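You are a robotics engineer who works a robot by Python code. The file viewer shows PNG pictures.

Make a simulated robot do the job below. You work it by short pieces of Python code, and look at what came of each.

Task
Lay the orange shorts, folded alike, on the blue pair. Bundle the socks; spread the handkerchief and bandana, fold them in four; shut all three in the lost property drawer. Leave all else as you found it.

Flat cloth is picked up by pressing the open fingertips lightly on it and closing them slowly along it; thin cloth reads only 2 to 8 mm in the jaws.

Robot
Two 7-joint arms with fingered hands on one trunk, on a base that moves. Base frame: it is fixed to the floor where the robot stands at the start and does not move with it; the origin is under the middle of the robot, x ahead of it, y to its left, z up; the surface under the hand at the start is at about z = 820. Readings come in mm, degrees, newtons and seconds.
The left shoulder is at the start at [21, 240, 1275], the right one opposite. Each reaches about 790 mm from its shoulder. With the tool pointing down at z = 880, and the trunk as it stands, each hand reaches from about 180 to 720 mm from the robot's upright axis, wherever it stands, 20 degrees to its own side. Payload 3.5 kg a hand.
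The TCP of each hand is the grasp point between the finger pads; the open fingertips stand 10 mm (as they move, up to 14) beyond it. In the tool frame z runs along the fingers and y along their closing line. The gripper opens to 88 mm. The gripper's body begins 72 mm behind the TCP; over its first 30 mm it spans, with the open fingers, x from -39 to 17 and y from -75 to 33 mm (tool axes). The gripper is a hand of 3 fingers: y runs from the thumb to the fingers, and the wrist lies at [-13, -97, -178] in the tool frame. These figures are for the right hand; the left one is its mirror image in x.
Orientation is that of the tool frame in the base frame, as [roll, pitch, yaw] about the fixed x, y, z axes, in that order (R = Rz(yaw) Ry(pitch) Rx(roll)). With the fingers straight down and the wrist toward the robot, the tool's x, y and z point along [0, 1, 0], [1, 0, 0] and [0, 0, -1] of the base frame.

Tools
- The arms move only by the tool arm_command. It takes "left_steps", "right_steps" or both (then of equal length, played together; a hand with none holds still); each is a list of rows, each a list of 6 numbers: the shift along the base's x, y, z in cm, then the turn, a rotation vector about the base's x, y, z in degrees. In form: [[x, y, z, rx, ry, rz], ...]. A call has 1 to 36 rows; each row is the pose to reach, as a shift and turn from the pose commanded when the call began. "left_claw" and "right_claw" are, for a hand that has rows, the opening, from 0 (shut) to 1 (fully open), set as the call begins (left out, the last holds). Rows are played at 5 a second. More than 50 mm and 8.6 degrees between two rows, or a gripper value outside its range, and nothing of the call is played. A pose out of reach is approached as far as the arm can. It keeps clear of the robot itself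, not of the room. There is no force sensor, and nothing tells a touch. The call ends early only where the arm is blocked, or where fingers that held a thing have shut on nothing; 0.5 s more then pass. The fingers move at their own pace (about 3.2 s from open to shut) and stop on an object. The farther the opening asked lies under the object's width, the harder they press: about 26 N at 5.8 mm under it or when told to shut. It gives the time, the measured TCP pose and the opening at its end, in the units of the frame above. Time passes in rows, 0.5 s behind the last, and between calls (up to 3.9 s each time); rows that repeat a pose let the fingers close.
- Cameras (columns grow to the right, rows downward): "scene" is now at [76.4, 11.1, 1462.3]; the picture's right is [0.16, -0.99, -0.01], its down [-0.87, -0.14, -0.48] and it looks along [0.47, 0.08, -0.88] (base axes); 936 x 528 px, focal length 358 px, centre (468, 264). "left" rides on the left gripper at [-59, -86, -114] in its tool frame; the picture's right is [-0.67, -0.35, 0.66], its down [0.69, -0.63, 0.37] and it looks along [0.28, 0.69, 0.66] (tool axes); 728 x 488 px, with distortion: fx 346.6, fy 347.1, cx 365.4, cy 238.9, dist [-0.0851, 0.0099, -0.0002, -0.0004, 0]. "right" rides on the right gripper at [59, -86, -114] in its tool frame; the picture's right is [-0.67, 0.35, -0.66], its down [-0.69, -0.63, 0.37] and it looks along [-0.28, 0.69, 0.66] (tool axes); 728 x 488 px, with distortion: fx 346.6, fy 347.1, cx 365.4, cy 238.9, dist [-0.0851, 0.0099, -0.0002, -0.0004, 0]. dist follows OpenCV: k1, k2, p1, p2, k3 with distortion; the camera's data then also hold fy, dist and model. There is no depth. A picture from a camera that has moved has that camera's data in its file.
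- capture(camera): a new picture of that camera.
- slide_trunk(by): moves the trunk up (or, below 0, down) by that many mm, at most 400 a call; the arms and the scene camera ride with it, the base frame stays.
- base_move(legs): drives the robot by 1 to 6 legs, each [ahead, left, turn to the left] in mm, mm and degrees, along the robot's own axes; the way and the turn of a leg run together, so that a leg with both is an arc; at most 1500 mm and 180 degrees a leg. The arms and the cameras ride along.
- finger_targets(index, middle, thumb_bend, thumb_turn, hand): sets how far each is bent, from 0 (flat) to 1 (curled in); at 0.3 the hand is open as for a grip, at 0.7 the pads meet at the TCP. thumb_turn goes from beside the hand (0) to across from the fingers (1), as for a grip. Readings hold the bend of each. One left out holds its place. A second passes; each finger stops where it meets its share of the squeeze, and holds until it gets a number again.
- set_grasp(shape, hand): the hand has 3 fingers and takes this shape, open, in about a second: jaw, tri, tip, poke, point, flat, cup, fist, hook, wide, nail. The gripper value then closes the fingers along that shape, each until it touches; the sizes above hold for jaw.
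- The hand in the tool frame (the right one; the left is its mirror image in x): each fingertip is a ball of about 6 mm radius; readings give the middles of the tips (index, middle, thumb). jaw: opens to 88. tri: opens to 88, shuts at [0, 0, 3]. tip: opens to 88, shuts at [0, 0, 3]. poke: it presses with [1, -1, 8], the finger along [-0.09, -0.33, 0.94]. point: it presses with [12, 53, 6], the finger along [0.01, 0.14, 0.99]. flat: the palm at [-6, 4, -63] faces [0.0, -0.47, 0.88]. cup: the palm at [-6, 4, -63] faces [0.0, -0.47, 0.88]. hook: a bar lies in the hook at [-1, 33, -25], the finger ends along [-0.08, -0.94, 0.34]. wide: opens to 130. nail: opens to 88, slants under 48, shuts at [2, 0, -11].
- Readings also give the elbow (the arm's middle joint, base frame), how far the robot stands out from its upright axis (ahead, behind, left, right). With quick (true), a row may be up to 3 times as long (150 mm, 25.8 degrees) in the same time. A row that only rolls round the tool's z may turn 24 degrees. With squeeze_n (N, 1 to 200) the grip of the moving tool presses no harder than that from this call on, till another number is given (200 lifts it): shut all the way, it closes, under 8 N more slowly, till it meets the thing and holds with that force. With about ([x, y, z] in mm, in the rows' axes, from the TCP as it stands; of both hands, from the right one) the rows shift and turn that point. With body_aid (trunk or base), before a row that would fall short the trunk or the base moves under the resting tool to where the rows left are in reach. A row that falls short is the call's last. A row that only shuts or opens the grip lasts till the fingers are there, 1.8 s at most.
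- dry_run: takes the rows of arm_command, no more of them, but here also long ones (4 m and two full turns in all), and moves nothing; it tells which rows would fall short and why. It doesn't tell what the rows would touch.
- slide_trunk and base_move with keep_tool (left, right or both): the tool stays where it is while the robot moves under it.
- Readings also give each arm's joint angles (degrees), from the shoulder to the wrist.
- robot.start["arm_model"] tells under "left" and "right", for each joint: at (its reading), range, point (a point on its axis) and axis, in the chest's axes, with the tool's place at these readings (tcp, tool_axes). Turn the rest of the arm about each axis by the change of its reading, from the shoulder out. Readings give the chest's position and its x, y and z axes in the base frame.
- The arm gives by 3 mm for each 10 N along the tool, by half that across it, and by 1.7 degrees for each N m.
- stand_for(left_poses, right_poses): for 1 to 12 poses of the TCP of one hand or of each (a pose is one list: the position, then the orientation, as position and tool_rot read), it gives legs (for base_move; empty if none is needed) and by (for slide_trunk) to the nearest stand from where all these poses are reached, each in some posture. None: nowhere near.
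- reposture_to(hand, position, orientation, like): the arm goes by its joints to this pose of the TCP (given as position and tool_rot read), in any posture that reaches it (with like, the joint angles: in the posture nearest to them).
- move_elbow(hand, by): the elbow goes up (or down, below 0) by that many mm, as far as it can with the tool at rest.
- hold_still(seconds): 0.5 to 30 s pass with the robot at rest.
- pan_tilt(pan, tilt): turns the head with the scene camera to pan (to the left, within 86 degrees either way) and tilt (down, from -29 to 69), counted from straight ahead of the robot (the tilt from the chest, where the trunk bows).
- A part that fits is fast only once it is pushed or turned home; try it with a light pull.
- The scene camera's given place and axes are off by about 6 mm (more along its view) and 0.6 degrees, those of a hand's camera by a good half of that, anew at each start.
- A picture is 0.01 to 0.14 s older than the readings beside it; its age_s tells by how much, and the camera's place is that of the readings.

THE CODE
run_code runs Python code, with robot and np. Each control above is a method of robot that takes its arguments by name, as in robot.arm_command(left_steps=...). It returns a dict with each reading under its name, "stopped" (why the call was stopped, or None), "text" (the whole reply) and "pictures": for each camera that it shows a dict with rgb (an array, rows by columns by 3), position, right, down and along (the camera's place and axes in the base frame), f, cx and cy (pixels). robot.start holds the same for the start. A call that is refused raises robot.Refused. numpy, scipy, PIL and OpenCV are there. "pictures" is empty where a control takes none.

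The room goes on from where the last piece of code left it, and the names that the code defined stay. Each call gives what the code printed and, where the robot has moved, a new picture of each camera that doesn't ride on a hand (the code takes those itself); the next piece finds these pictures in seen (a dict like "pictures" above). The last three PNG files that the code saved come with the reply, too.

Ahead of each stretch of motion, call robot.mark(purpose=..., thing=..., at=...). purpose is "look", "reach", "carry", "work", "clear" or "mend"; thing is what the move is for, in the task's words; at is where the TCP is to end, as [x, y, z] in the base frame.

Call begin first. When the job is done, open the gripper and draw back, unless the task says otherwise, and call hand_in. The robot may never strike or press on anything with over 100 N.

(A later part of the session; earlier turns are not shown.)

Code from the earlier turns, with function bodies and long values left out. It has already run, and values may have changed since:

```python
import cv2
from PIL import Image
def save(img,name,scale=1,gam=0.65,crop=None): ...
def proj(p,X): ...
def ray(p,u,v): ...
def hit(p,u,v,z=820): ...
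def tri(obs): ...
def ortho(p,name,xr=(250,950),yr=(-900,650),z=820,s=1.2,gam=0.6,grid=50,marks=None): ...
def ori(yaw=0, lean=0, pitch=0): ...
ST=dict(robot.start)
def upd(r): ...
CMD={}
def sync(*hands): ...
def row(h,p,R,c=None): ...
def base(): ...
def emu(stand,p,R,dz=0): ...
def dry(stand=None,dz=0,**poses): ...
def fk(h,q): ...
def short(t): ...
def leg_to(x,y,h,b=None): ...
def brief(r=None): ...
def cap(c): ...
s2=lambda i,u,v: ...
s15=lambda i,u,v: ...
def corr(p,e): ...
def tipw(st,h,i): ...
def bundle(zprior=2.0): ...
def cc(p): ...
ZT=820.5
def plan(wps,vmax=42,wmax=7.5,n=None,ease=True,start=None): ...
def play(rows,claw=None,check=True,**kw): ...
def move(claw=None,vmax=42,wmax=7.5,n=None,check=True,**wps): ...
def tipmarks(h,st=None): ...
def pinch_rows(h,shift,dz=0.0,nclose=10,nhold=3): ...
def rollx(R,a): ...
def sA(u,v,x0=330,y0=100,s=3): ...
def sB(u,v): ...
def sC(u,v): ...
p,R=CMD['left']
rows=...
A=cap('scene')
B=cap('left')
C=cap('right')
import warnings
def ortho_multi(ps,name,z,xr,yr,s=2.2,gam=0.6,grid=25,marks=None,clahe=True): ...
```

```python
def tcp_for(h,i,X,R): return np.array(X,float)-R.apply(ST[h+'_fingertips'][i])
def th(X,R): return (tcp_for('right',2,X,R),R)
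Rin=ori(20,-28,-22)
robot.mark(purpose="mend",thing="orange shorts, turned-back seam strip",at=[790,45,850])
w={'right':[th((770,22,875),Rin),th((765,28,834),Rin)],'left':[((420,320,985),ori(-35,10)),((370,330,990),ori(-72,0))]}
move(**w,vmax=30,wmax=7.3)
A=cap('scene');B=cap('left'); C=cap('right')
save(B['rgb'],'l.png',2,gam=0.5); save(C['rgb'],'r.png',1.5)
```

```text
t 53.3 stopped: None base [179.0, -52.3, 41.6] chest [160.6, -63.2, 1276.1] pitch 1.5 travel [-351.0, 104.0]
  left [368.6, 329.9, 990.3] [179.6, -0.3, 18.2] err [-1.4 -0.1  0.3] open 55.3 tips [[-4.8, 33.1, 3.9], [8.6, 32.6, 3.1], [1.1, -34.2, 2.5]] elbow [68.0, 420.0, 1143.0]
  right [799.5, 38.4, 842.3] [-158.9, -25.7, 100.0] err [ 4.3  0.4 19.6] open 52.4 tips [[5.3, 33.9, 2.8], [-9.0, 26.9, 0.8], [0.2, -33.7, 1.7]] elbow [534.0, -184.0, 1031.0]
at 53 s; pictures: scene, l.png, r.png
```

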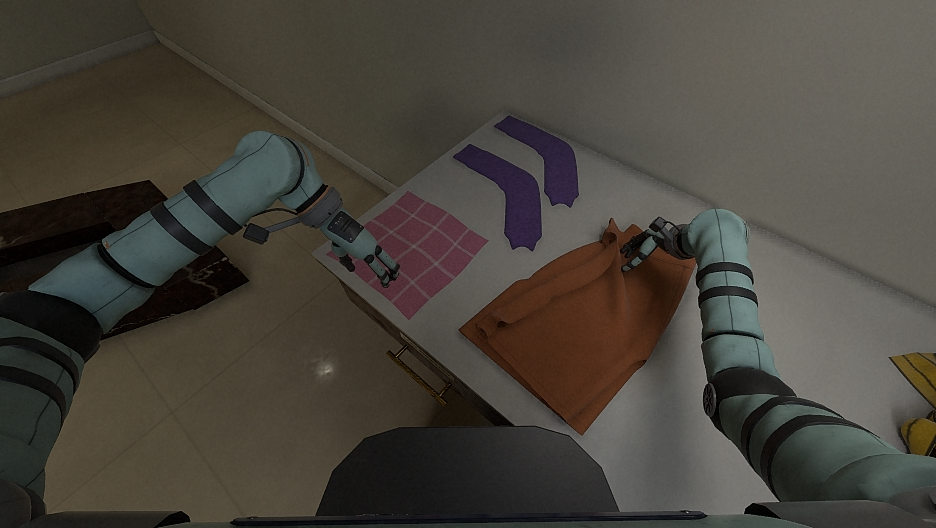

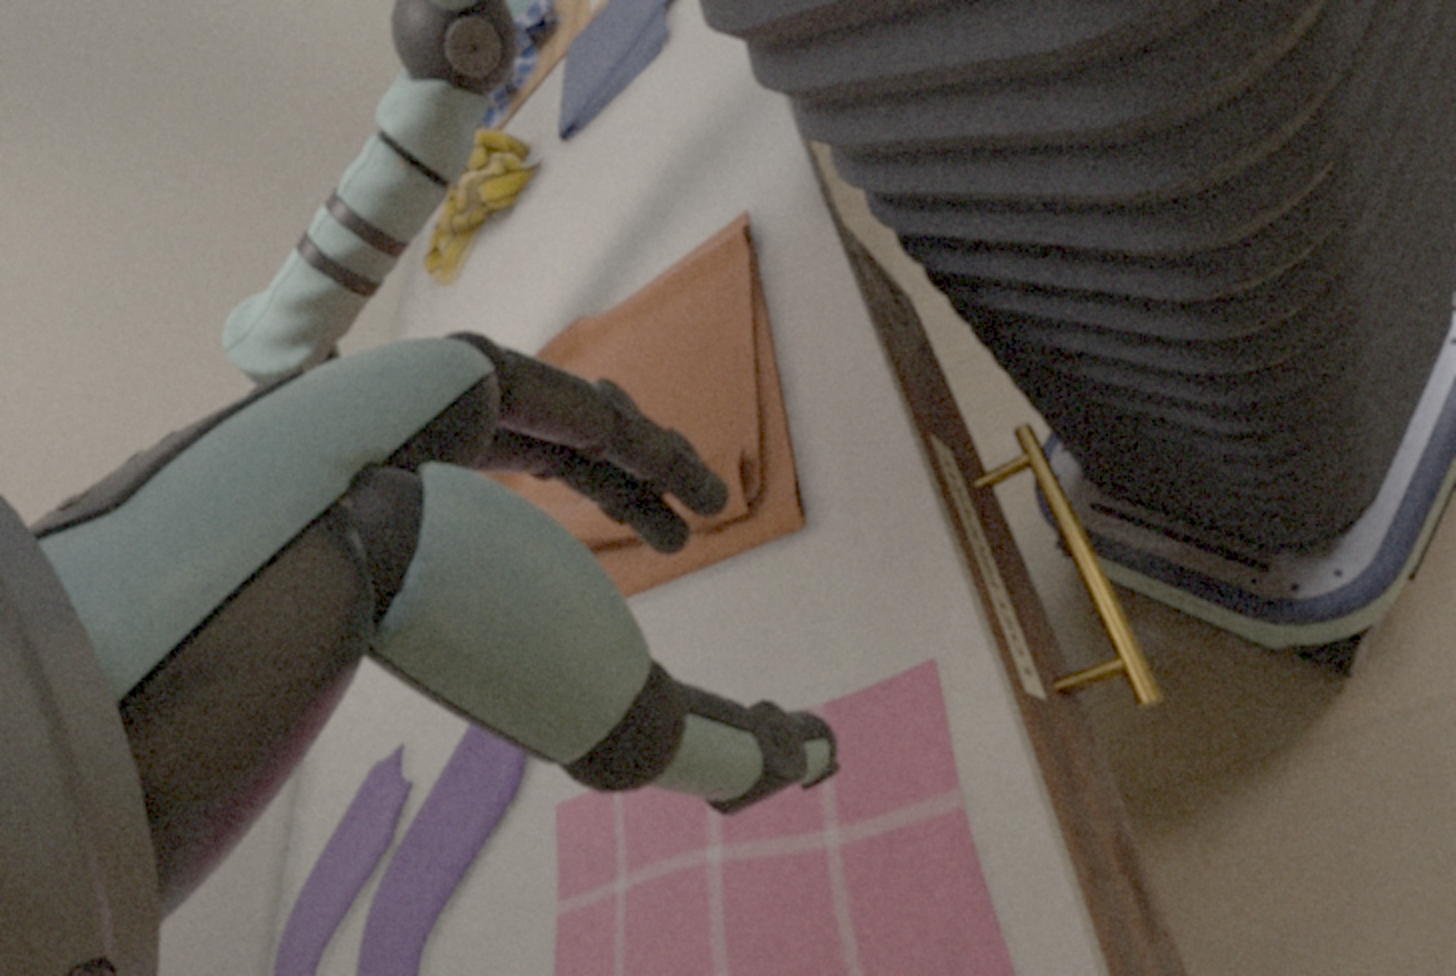

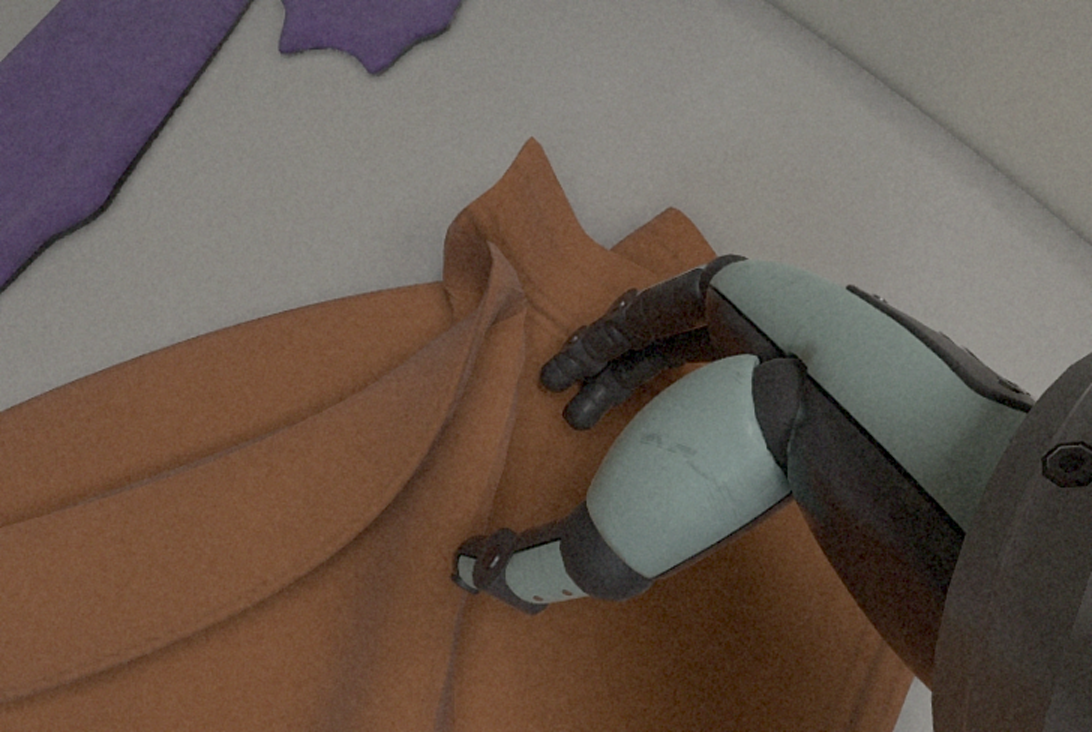

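```python
_play=play
def lowest(h,p,R,tips=None):
    pts=[p+R.apply(t) for t in (tips or ST[h+'_fingertips'])]
    s=1 if h=='right' else -1
    extra=[(p+R.apply([59*s,-86,-114]))[2]-22,(p+R.apply([-13*s,-97,-178]))[2]-58]+[(p+R.apply([x*s,y,-72]))[2] for x in(-39,17) for y in(-75,33)]
    return min(q[2] for q in pts)-6, min(extra)
def play(rows,claw=None,check=True,floor=ZT-2,**kw):
    for h in rows:
        lo=np.array([lowest(h,np.array(p),R) for p,R in rows[h]])
        if floor is not None and (lo[:,0].min()<floor or lo[:,1].min()<floor+8):
            print('NOT PLAYED: too low',h,lo.min(0).round(1)); return None
    return _play(rows,claw,check,**kw)
def move(claw=None,vmax=42,wmax=7.5,n=None,check=True,floor=ZT-2,**wps):
    return play(plan(wps,vmax,wmax,n),claw,check,floor)
TIPS55=[[5.2,33.5,4.1],[-8.7,33.0,3.0],[0.2,-33.7,1.7]]
Rin=ori(20,-28,24)
w=plan({'right':[((795,36,872),ori(20,-28,-14)),th((768,26,858),ori(20,-28,14)),th((762,32,834),Rin)]},vmax=30,wmax=7.3)
print([np.round(lowest('right',p,R,TIPS55)[0]) for p,R in w['right']])
w['right']=w['right'][1:]
play(w,floor=None)
C=cap('right'); save(C['rgb'],'r.png',1.5); print(tipmarks('right'))
# outline of the robot's own column, from the left picture
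for z in (300,500,700,820,950):
    print(z,[hit(cc(B),u/2,v/2,z).round()[:2].tolist() for u,v in [(790,95),(865,190),(930,280),(1040,410),(1100,505),(1310,550),(1370,510)]])
```

```text
[np.float64(809.0), np.float64(838.0), np.float64(852.0), np.float64(856.0), np.float64(859.0), np.float64(856.0), np.float64(848.0), np.float64(833.0), np.float64(828.0)]
!! time_s: 54.3
left_position: [373.0, 330.7, 990.0]
left_tool_rot: [179.7, -0.1, 18.2]
left_opening: 55.3
left_shape: jaw
left_bend: [0.45, 0.45, 0.45, 0.99]
left_fingertips: [[-4.8, 33.1, 3.9], [8.6, 32.6, 3.1], [1.1, -34.2, 2.5]]
left_joint angles: [42.7, 48.6, -40.6, 98.9, 128.4, -100.1, -36.8]
left_elbow: [67.0, 420.0, 1143.0]
right_position: [794.3, 38.4, 862.7]
right_tool_rot: [-162.5, -26.6, 102.0]
right_opening: 55.9
right_shape: jaw
right_bend: [0.45, 0.43, 0.45, 0.99]
right_fingertips: [[5.3, 33.7, 3.0], [-10.3, 35.0, 3.1], [0.2, -33.7, 1.7]]
right_joint angles: [21.5, 18.3, 16.9, 75.2
t 54.3 stopped: stopped in row 3 (right hand): the arm was blocked; the commanded pose is now the measured one base [179.0, -52.2, 41.6] chest [167.2, -61.4, 1275.8] pitch 1.8 travel [-350.0, 104.0]
  left [373.0, 330.7, 990.0] [179.7, -0.1, 18.2] err [3.  0.7 0. ] open 55.3 tips [[-4.8, 33.1, 3.9], [8.6, 32.6, 3.1], [1.1, -34.2, 2.5]] elbow [67.0, 420.0, 1143.0]
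  right [794.3, 38.4, 862.7] [-162.5, -26.6, 102.0] err [0. 0. 0.] open 55.9 tips [[5.3, 33.7, 3.0], [-10.3, 35.0, 3.1], [0.2, -33.7, 1.7]] elbow [518.0, -196.0, 1019.0]
[array([822.66046318,  55.22168429, 853.45364582]), array([826.69863753,  42.0421989 , 846.03378647]), array([763.11733318,  28.05805936, 870.40100992])]
300 [[548.0, -1202.0], [474.0, -725.0], [434.0, -432.0], [373.0, -124.0], [359.0, 28.0], [203.0, 161.0], [142.0, 147.0]]
500 [[481.0, -803.0], [426.0, -446.0], [396.0, -225.0], [350.0, 5.0], [340.0, 119.0], [223.0, 219.0], [177.0, 208.0]]
700 [[415.0, -404.0], [378.0, -166.0], [358.0, -19.0], [328.0, 135.0], [320.0, 211.0], [242.0, 277.0], [212.0, 270.0]]
820 [[375.0, -165.0], [349.0, 2.0], [335.0, 105.0], [314.0, 212.0], [309.0, 265.0], [254.0, 312.0], [233.0, 307.0]]
950 [[332.0, 95.0], [318.0, 184.0], [311.0, 239.0], [299.0, 296.0], [296.0, 325.0], [267.0, 349.0], [256.0, 347.0]]
at 54 s; pictures: scene, r.png
```

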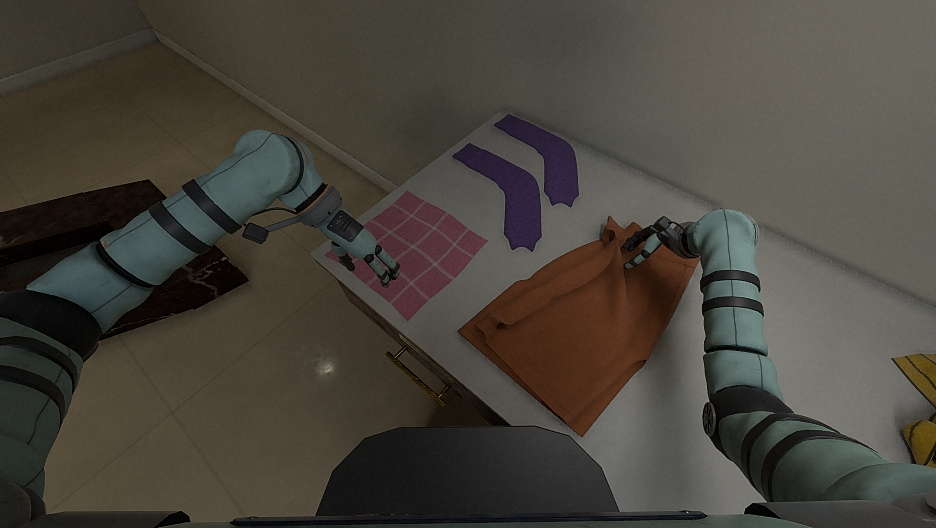

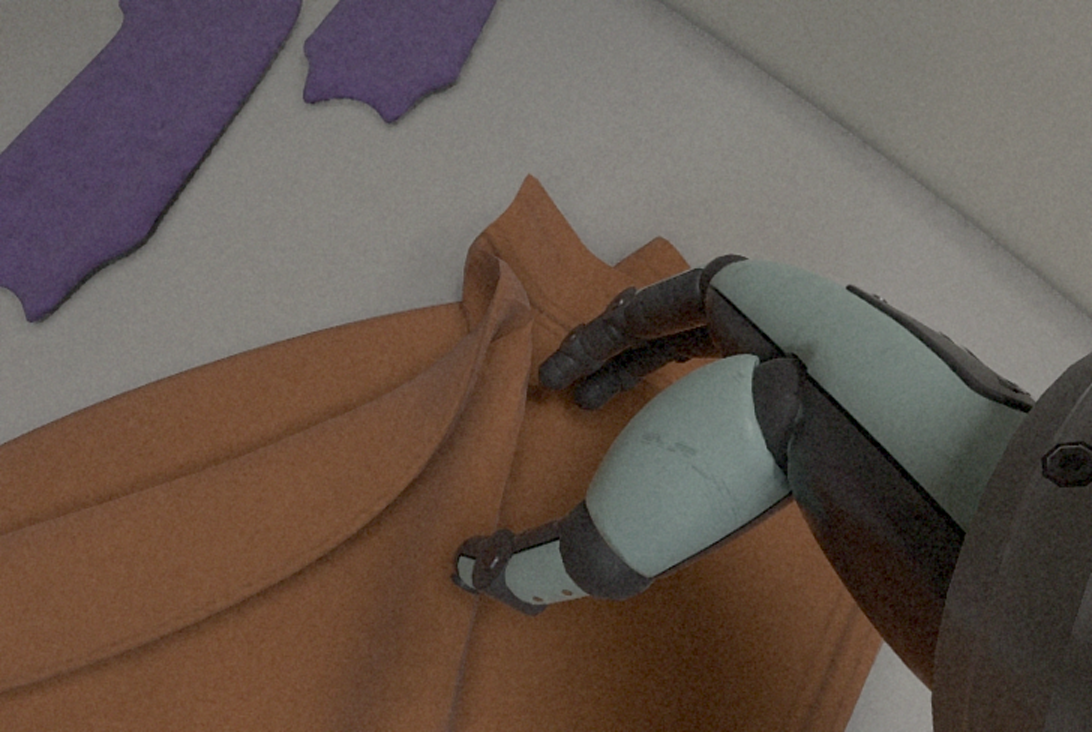

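```python
sync('right')
move(right=[((795,38,878),ori(20,-28,-8)),th((768,28,858),ori(20,-28,14)),th((762,33,834),Rin)],vmax=30,wmax=7.3)
C=cap('right'); save(C['rgb'],'r.png',1.5); print(tipmarks('right'))
```

```text
t 56.9 stopped: None base [179.0, -52.3, 41.6] chest [167.0, -61.5, 1275.9] pitch 1.8 travel [-350.0, 104.0]
  left [373.1, 330.6, 989.6] [179.7, 0.0, 18.2] err [ 3.1  0.6 -0.4] open 55.3 tips [[-4.8, 33.1, 3.9], [8.6, 32.6, 3.1], [1.1, -34.2, 2.5]] elbow [67.0, 420.0, 1143.0]
  right [791.2, 42.3, 848.4] [153.5, -25.4, 122.1] err [ 0.5 -0.1 -0.6] open 54.5 tips [[5.3, 33.7, 3.0], [-8.4, 32.9, 2.8], [-0.6, -34.8, 3.5]] elbow [436.0, -243.0, 985.0]
[array([818.15385501,  58.60542556, 861.83141085]), array([824.00762336,  47.75849678, 855.7942317 ]), array([762.17517176,  32.90130125, 831.28644376])]
at 57 s; pictures: scene, r.png
```

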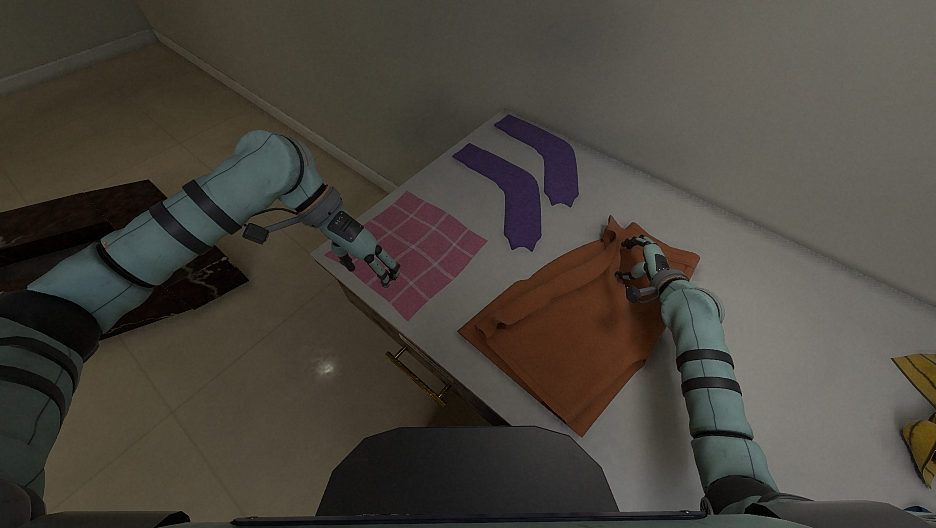

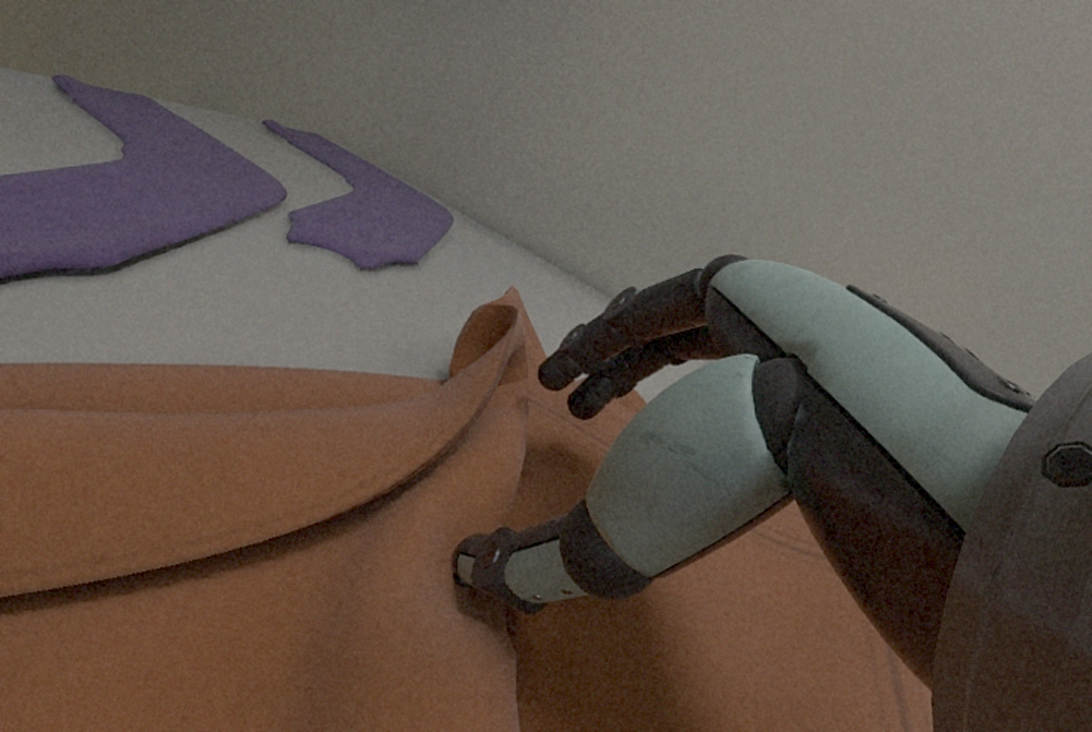

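```python
C=cap('right'); brief()
assert np.linalg.norm(np.array(ST['right_position'])-CMD['right'][0])<3
robot.mark(purpose="mend",thing="orange shorts, turned-back seam strip",at=[750,130,850])
move(right=[th((745,52,833),ori(18,-30,24)),th((735,82,833),ori(14,-26,24)),th((722,120,834),ori(8,-10,24))],vmax=16,wmax=5)
A=cap('scene');C=cap('right'); save(C['rgb'],'r.png',1.5); save(A['rgb'],'s.png',3,crop=(400,150,760,450)); print(tipmarks('right'))
```

```text
t 56.9 stopped: None base [179.0, -52.3, 41.6] chest [167.0, -61.5, 1275.9] pitch 1.8 travel [-350.0, 104.0]
  left [373.1, 330.6, 989.6] [179.7, 0.0, 18.2] err [ 3.1  0.6 -0.4] open 55.3 tips [[-4.8, 33.1, 3.9], [8.6, 32.6, 3.1], [1.1, -34.2, 2.5]] elbow [67.0, 420.0, 1143.0]
  right [791.2, 42.3, 848.4] [153.5, -25.4, 122.1] err [ 0.5 -0.1 -0.6] open 54.5 tips [[5.3, 33.7, 3.0], [-8.4, 32.9, 2.8], [-0.6, -34.8, 3.5]] elbow [436.0, -243.0, 985.0]
t 60.3 stopped: None base [179.0, -52.3, 41.6] chest [167.1, -61.1, 1275.1] pitch 1.9 travel [-350.0, 104.0]
  left [372.9, 330.8, 989.5] [179.7, 0.0, 18.2] err [ 2.9  0.8 -0.5] open 55.3 tips [[-4.8, 33.1, 3.9], [8.6, 32.6, 3.1], [1.1, -34.2, 2.5]] elbow [67.0, 420.0, 1142.0]
  right [751.9, 123.7, 850.3] [155.7, -9.0, 101.8] err [-0.2 -0.5 -1.1] open 55.0 tips [[5.3, 33.7, 3.0], [-8.4, 32.9, 2.8], [-0.6, -34.8, 3.5]] elbow [458.0, -191.0, 990.0]
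[array([782.45935948, 133.65262777, 862.12585087]), array([784.42748479, 120.26381585, 859.83757683]), array([721.82430698, 119.60985414, 832.91111285])]
at 60 s; pictures: scene, r.png, s.png
```

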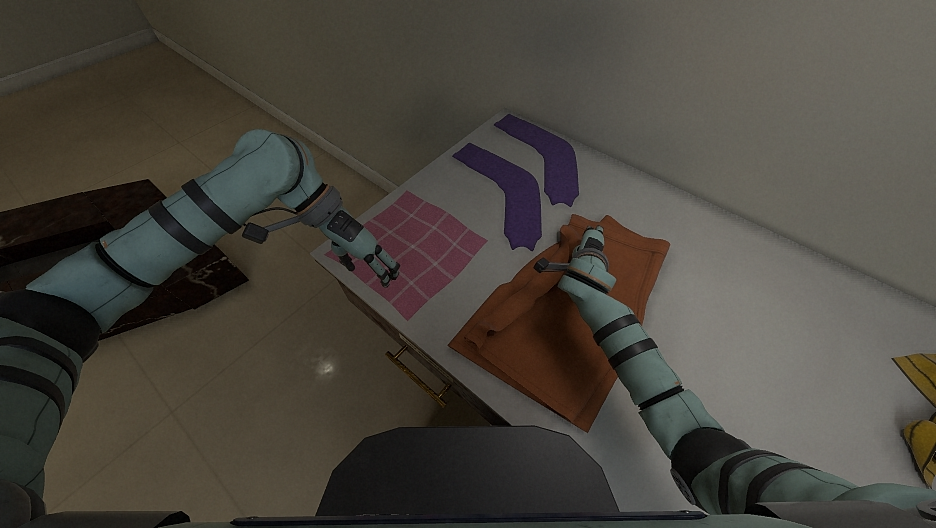

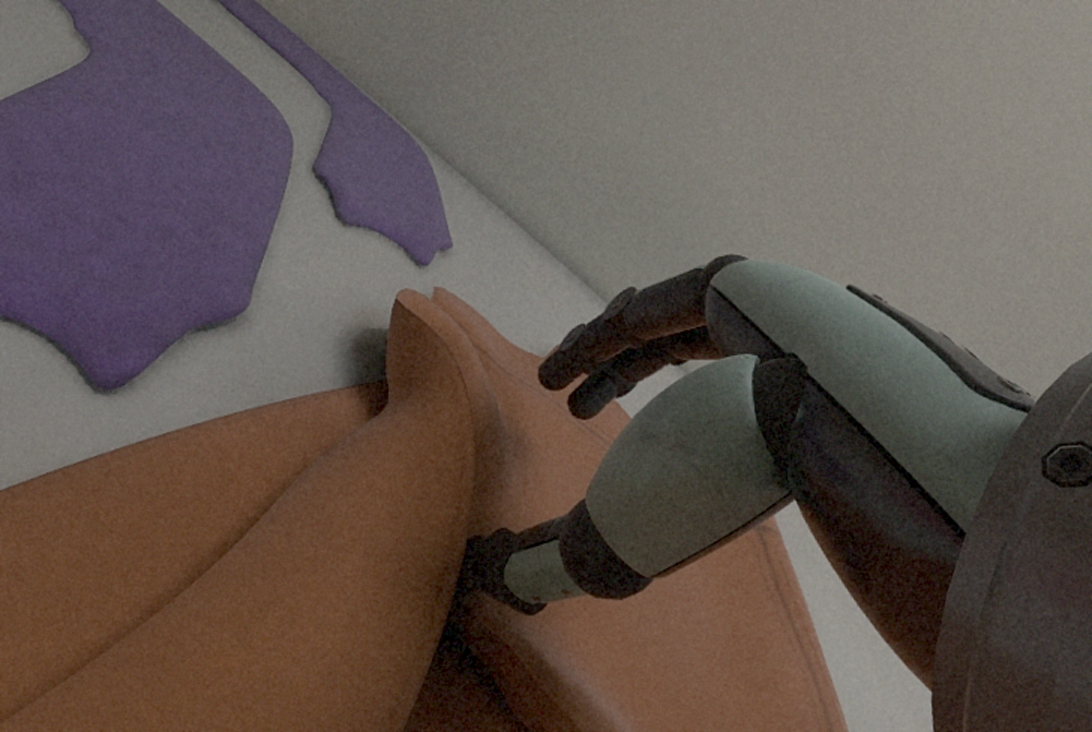

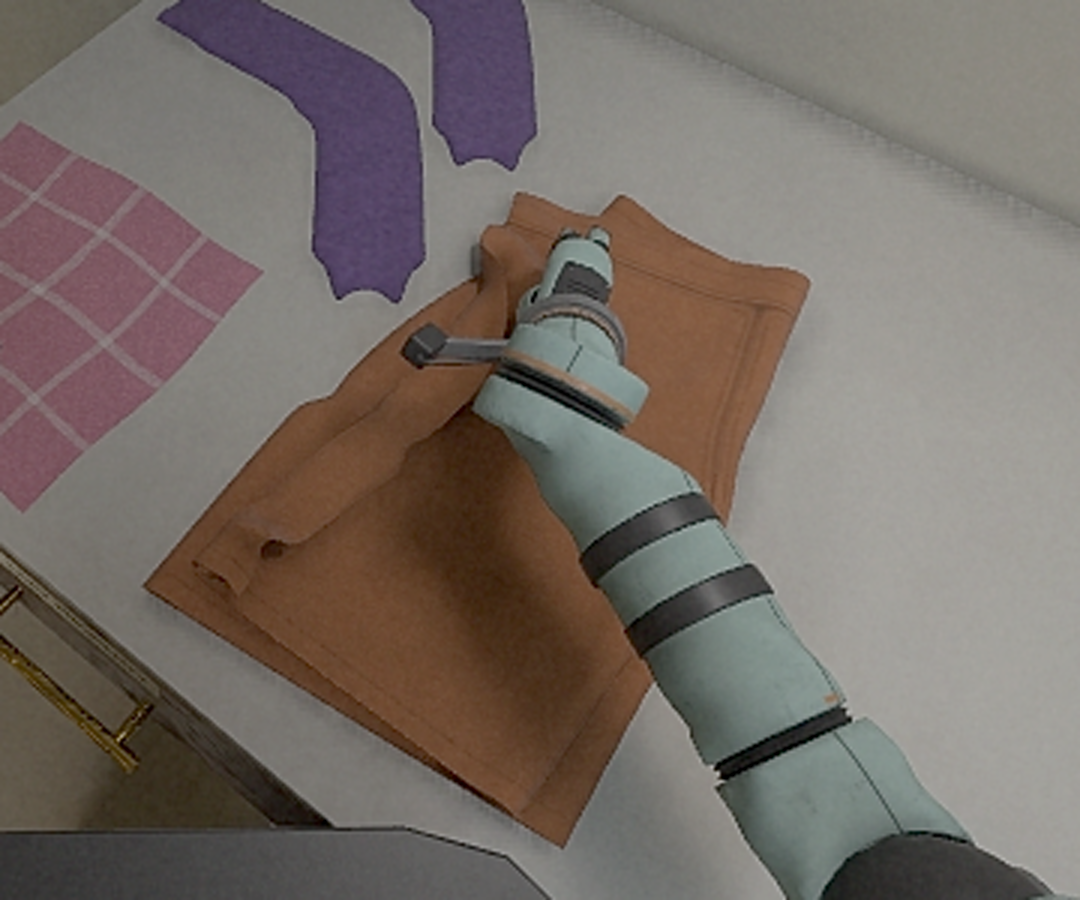

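```python
B=cap('left')
ortho_multi([A,C],'o1.png',828,(400,950),(-120,280),s=2.2,marks=tipmarks('right'))
save(B['rgb'],'l.png',3,crop=(100,80,450,330))
```

```text
at 60 s; pictures: t.png, o1.png, l.png
```

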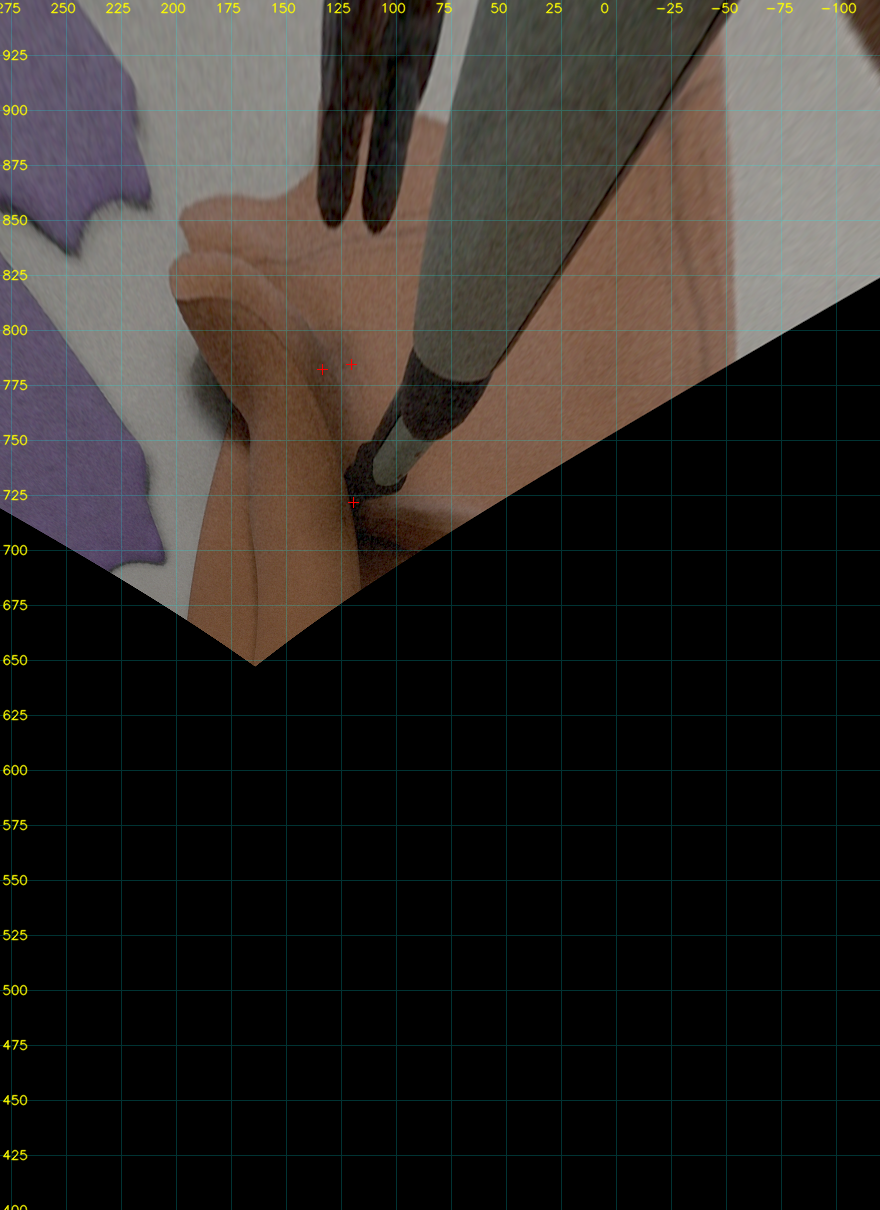

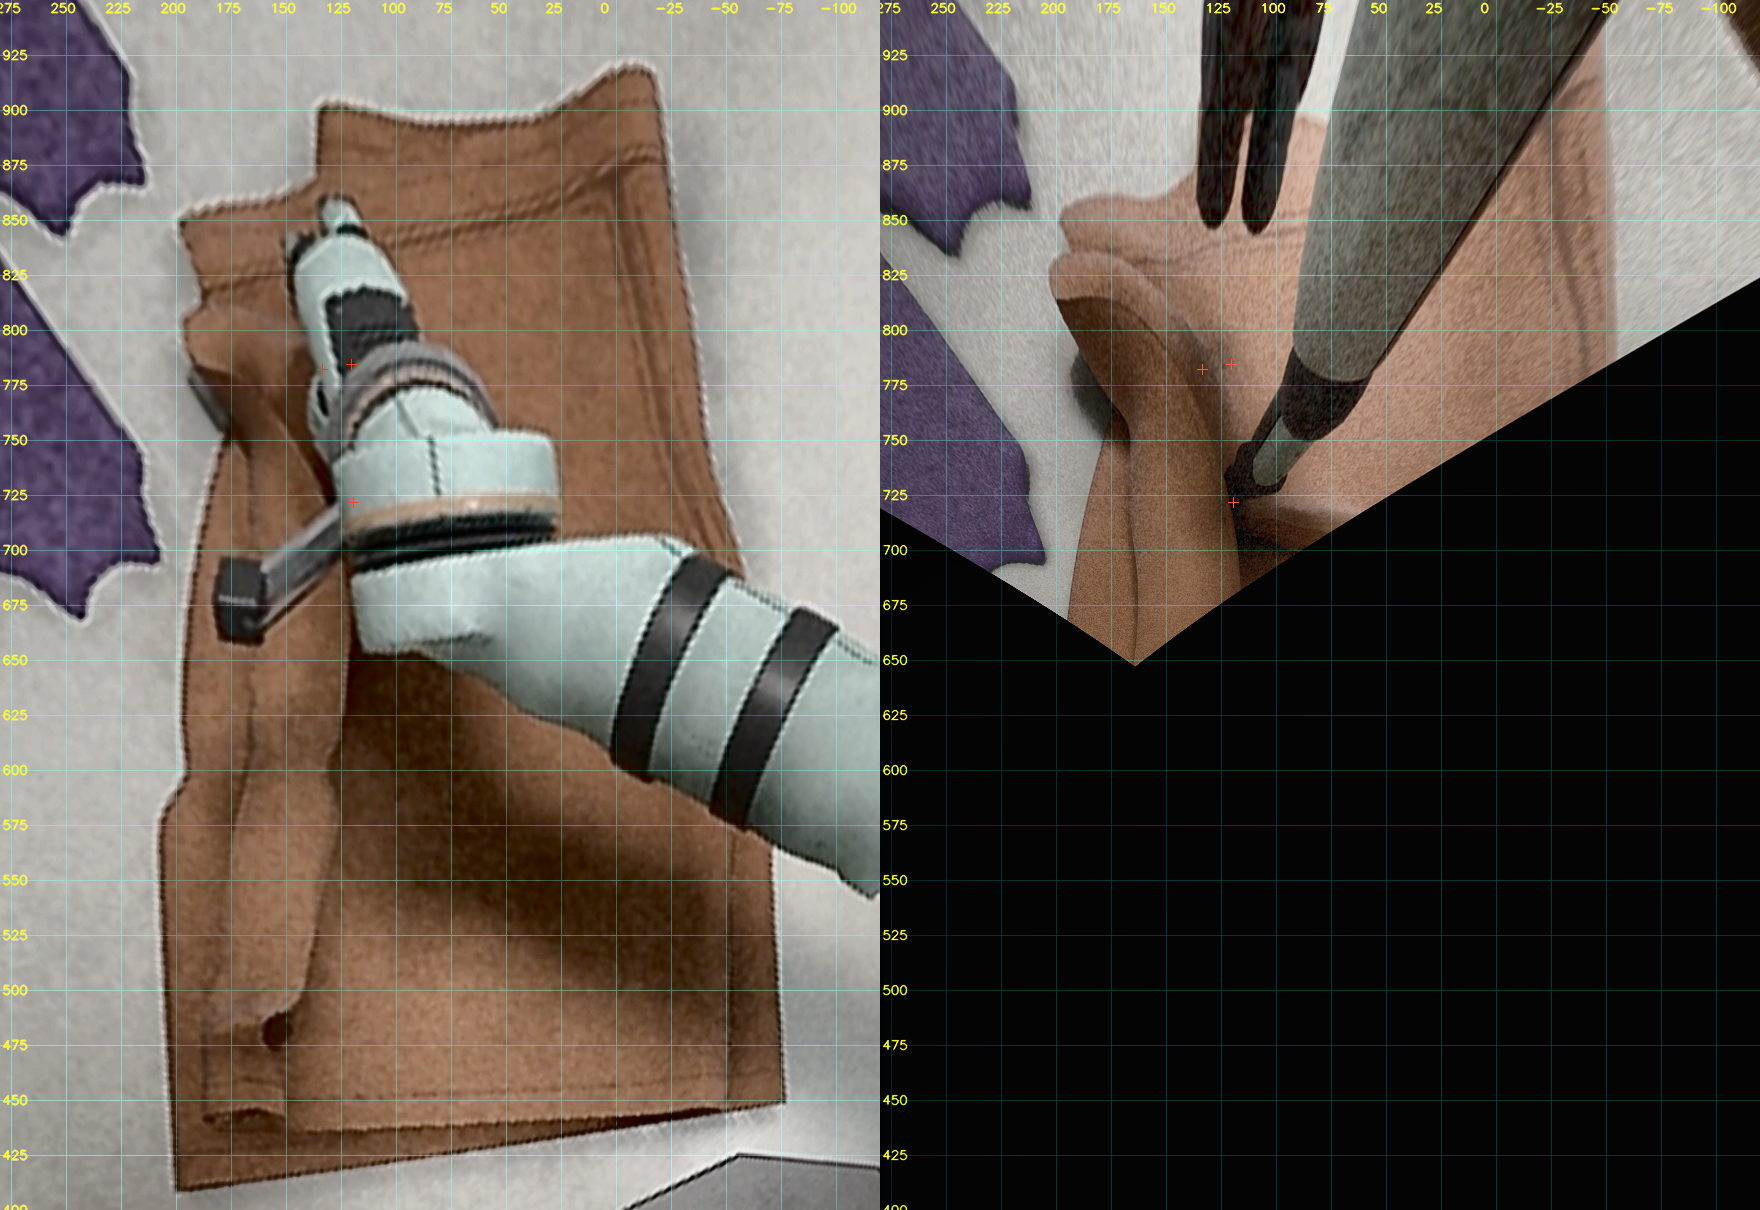

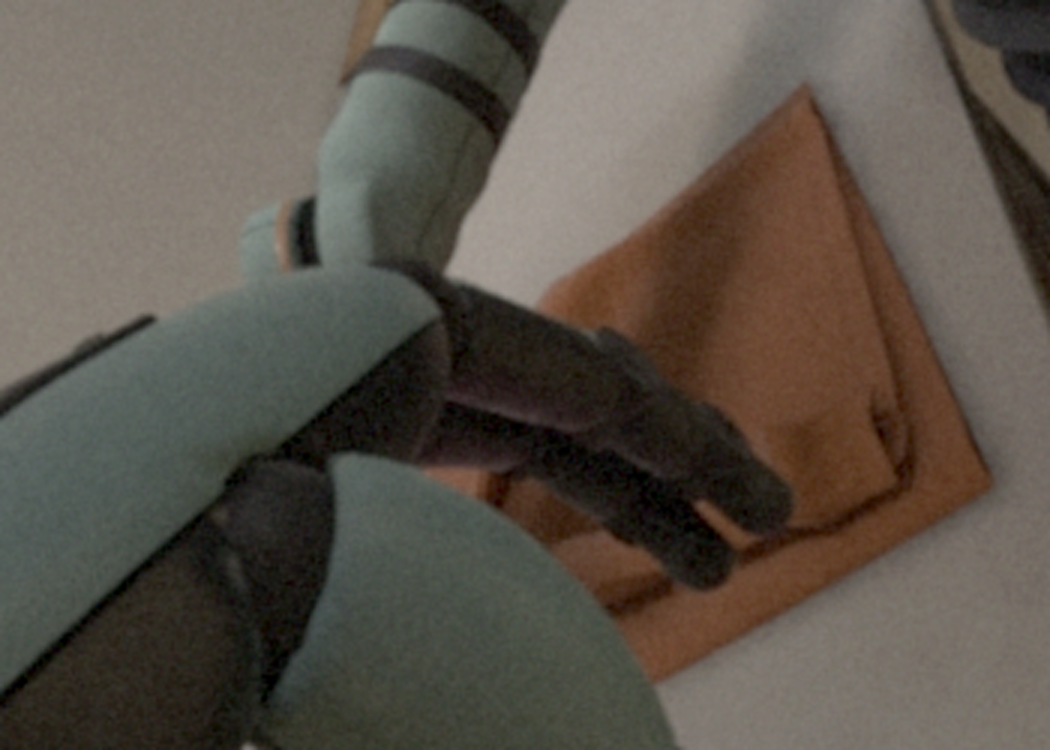

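```python
move(right=[th((720,126,844),ori(8,-14,24)),th((714,142,854),ori(8,-12,24)),th((706,168,858),ori(6,-4,24)),th((690,192,851),ori(4,4,24))],vmax=16,wmax=5)
A=cap('scene');C=cap('right'); save(C['rgb'],'r.png',1.5); save(A['rgb'],'s.png',3,crop=(400,150,760,450)); print(tipmarks('right'))
```

```text
t 62.1 stopped: None base [179.0, -52.3, 41.6] chest [166.7, -60.7, 1275.7] pitch 1.8 travel [-350.0, 104.0]
  left [372.6, 331.0, 989.4] [179.6, -0.1, 18.2] err [ 2.6  1.  -0.6] open 55.3 tips [[-4.8, 33.1, 3.9], [8.6, 32.6, 3.1], [1.1, -34.2, 2.5]] elbow [67.0, 420.0, 1143.0]
  right [719.9, 195.0, 867.1] [156.0, 3.7, 92.2] err [-0.4  0.  -1.2] open 54.7 tips [[5.3, 33.7, 3.0], [-8.4, 32.9, 2.8], [-0.6, -34.8, 3.5]] elbow [466.0, -88.0, 1021.0]
[array([751.65290241, 202.22088589, 877.70150913]), array([751.36648759, 188.51914027, 878.44321893]), array([689.62054954, 192.1170093 , 849.82304297])]
at 64 s; pictures: scene, r.png, s.png
```

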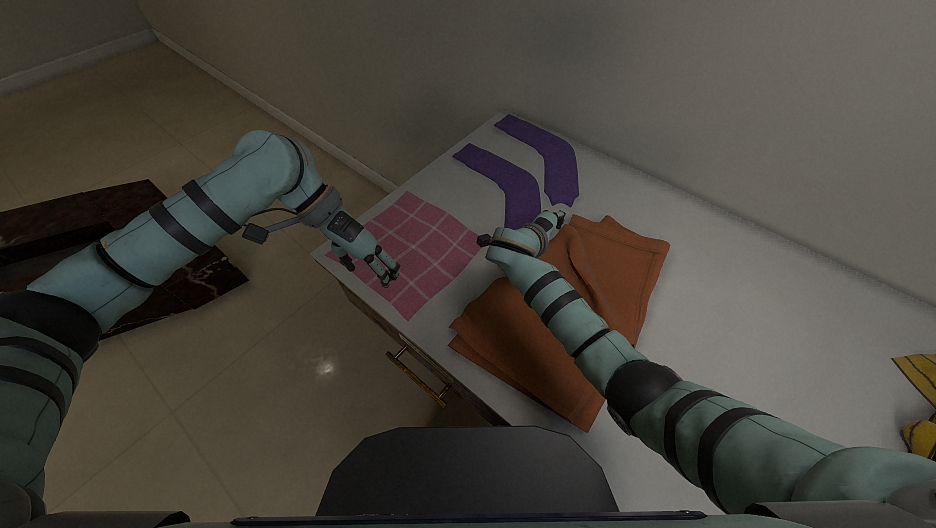

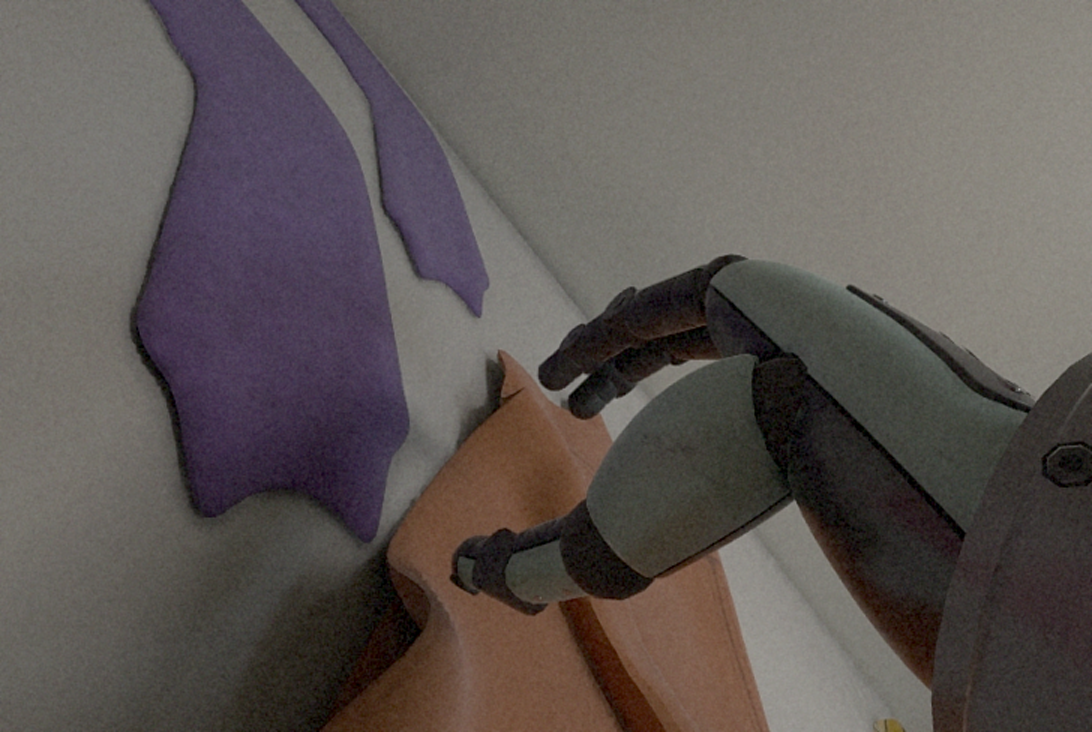

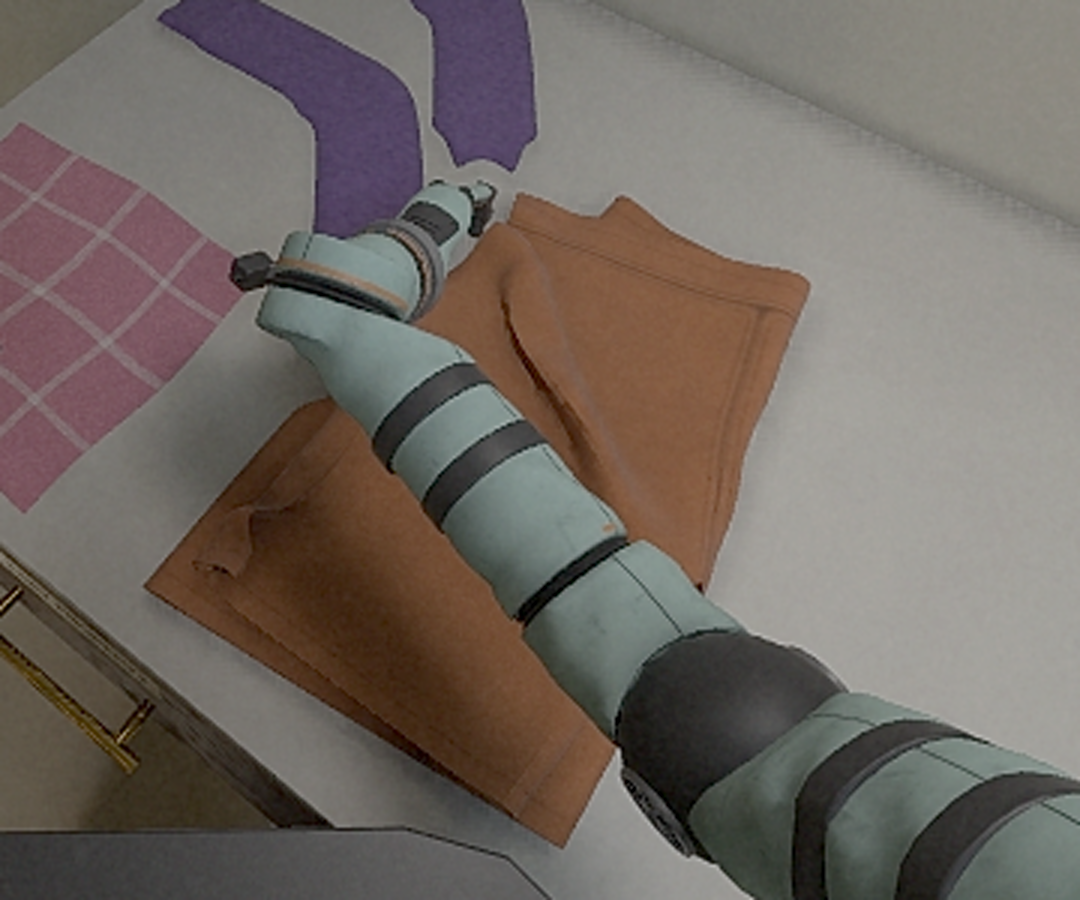

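```python
A=cap('scene');B=cap('left');C=cap('right')
ortho_multi([A,C],'o1.png',828,(390,950),(-120,280),s=2.2,marks=tipmarks('right'))
save(np.hstack([B['rgb'],C['rgb']]),'c1.png',1.3)
import os; os.remove('/tmp/t.png')
```

```text
at 64 s; pictures: o1.png, c1.png
```

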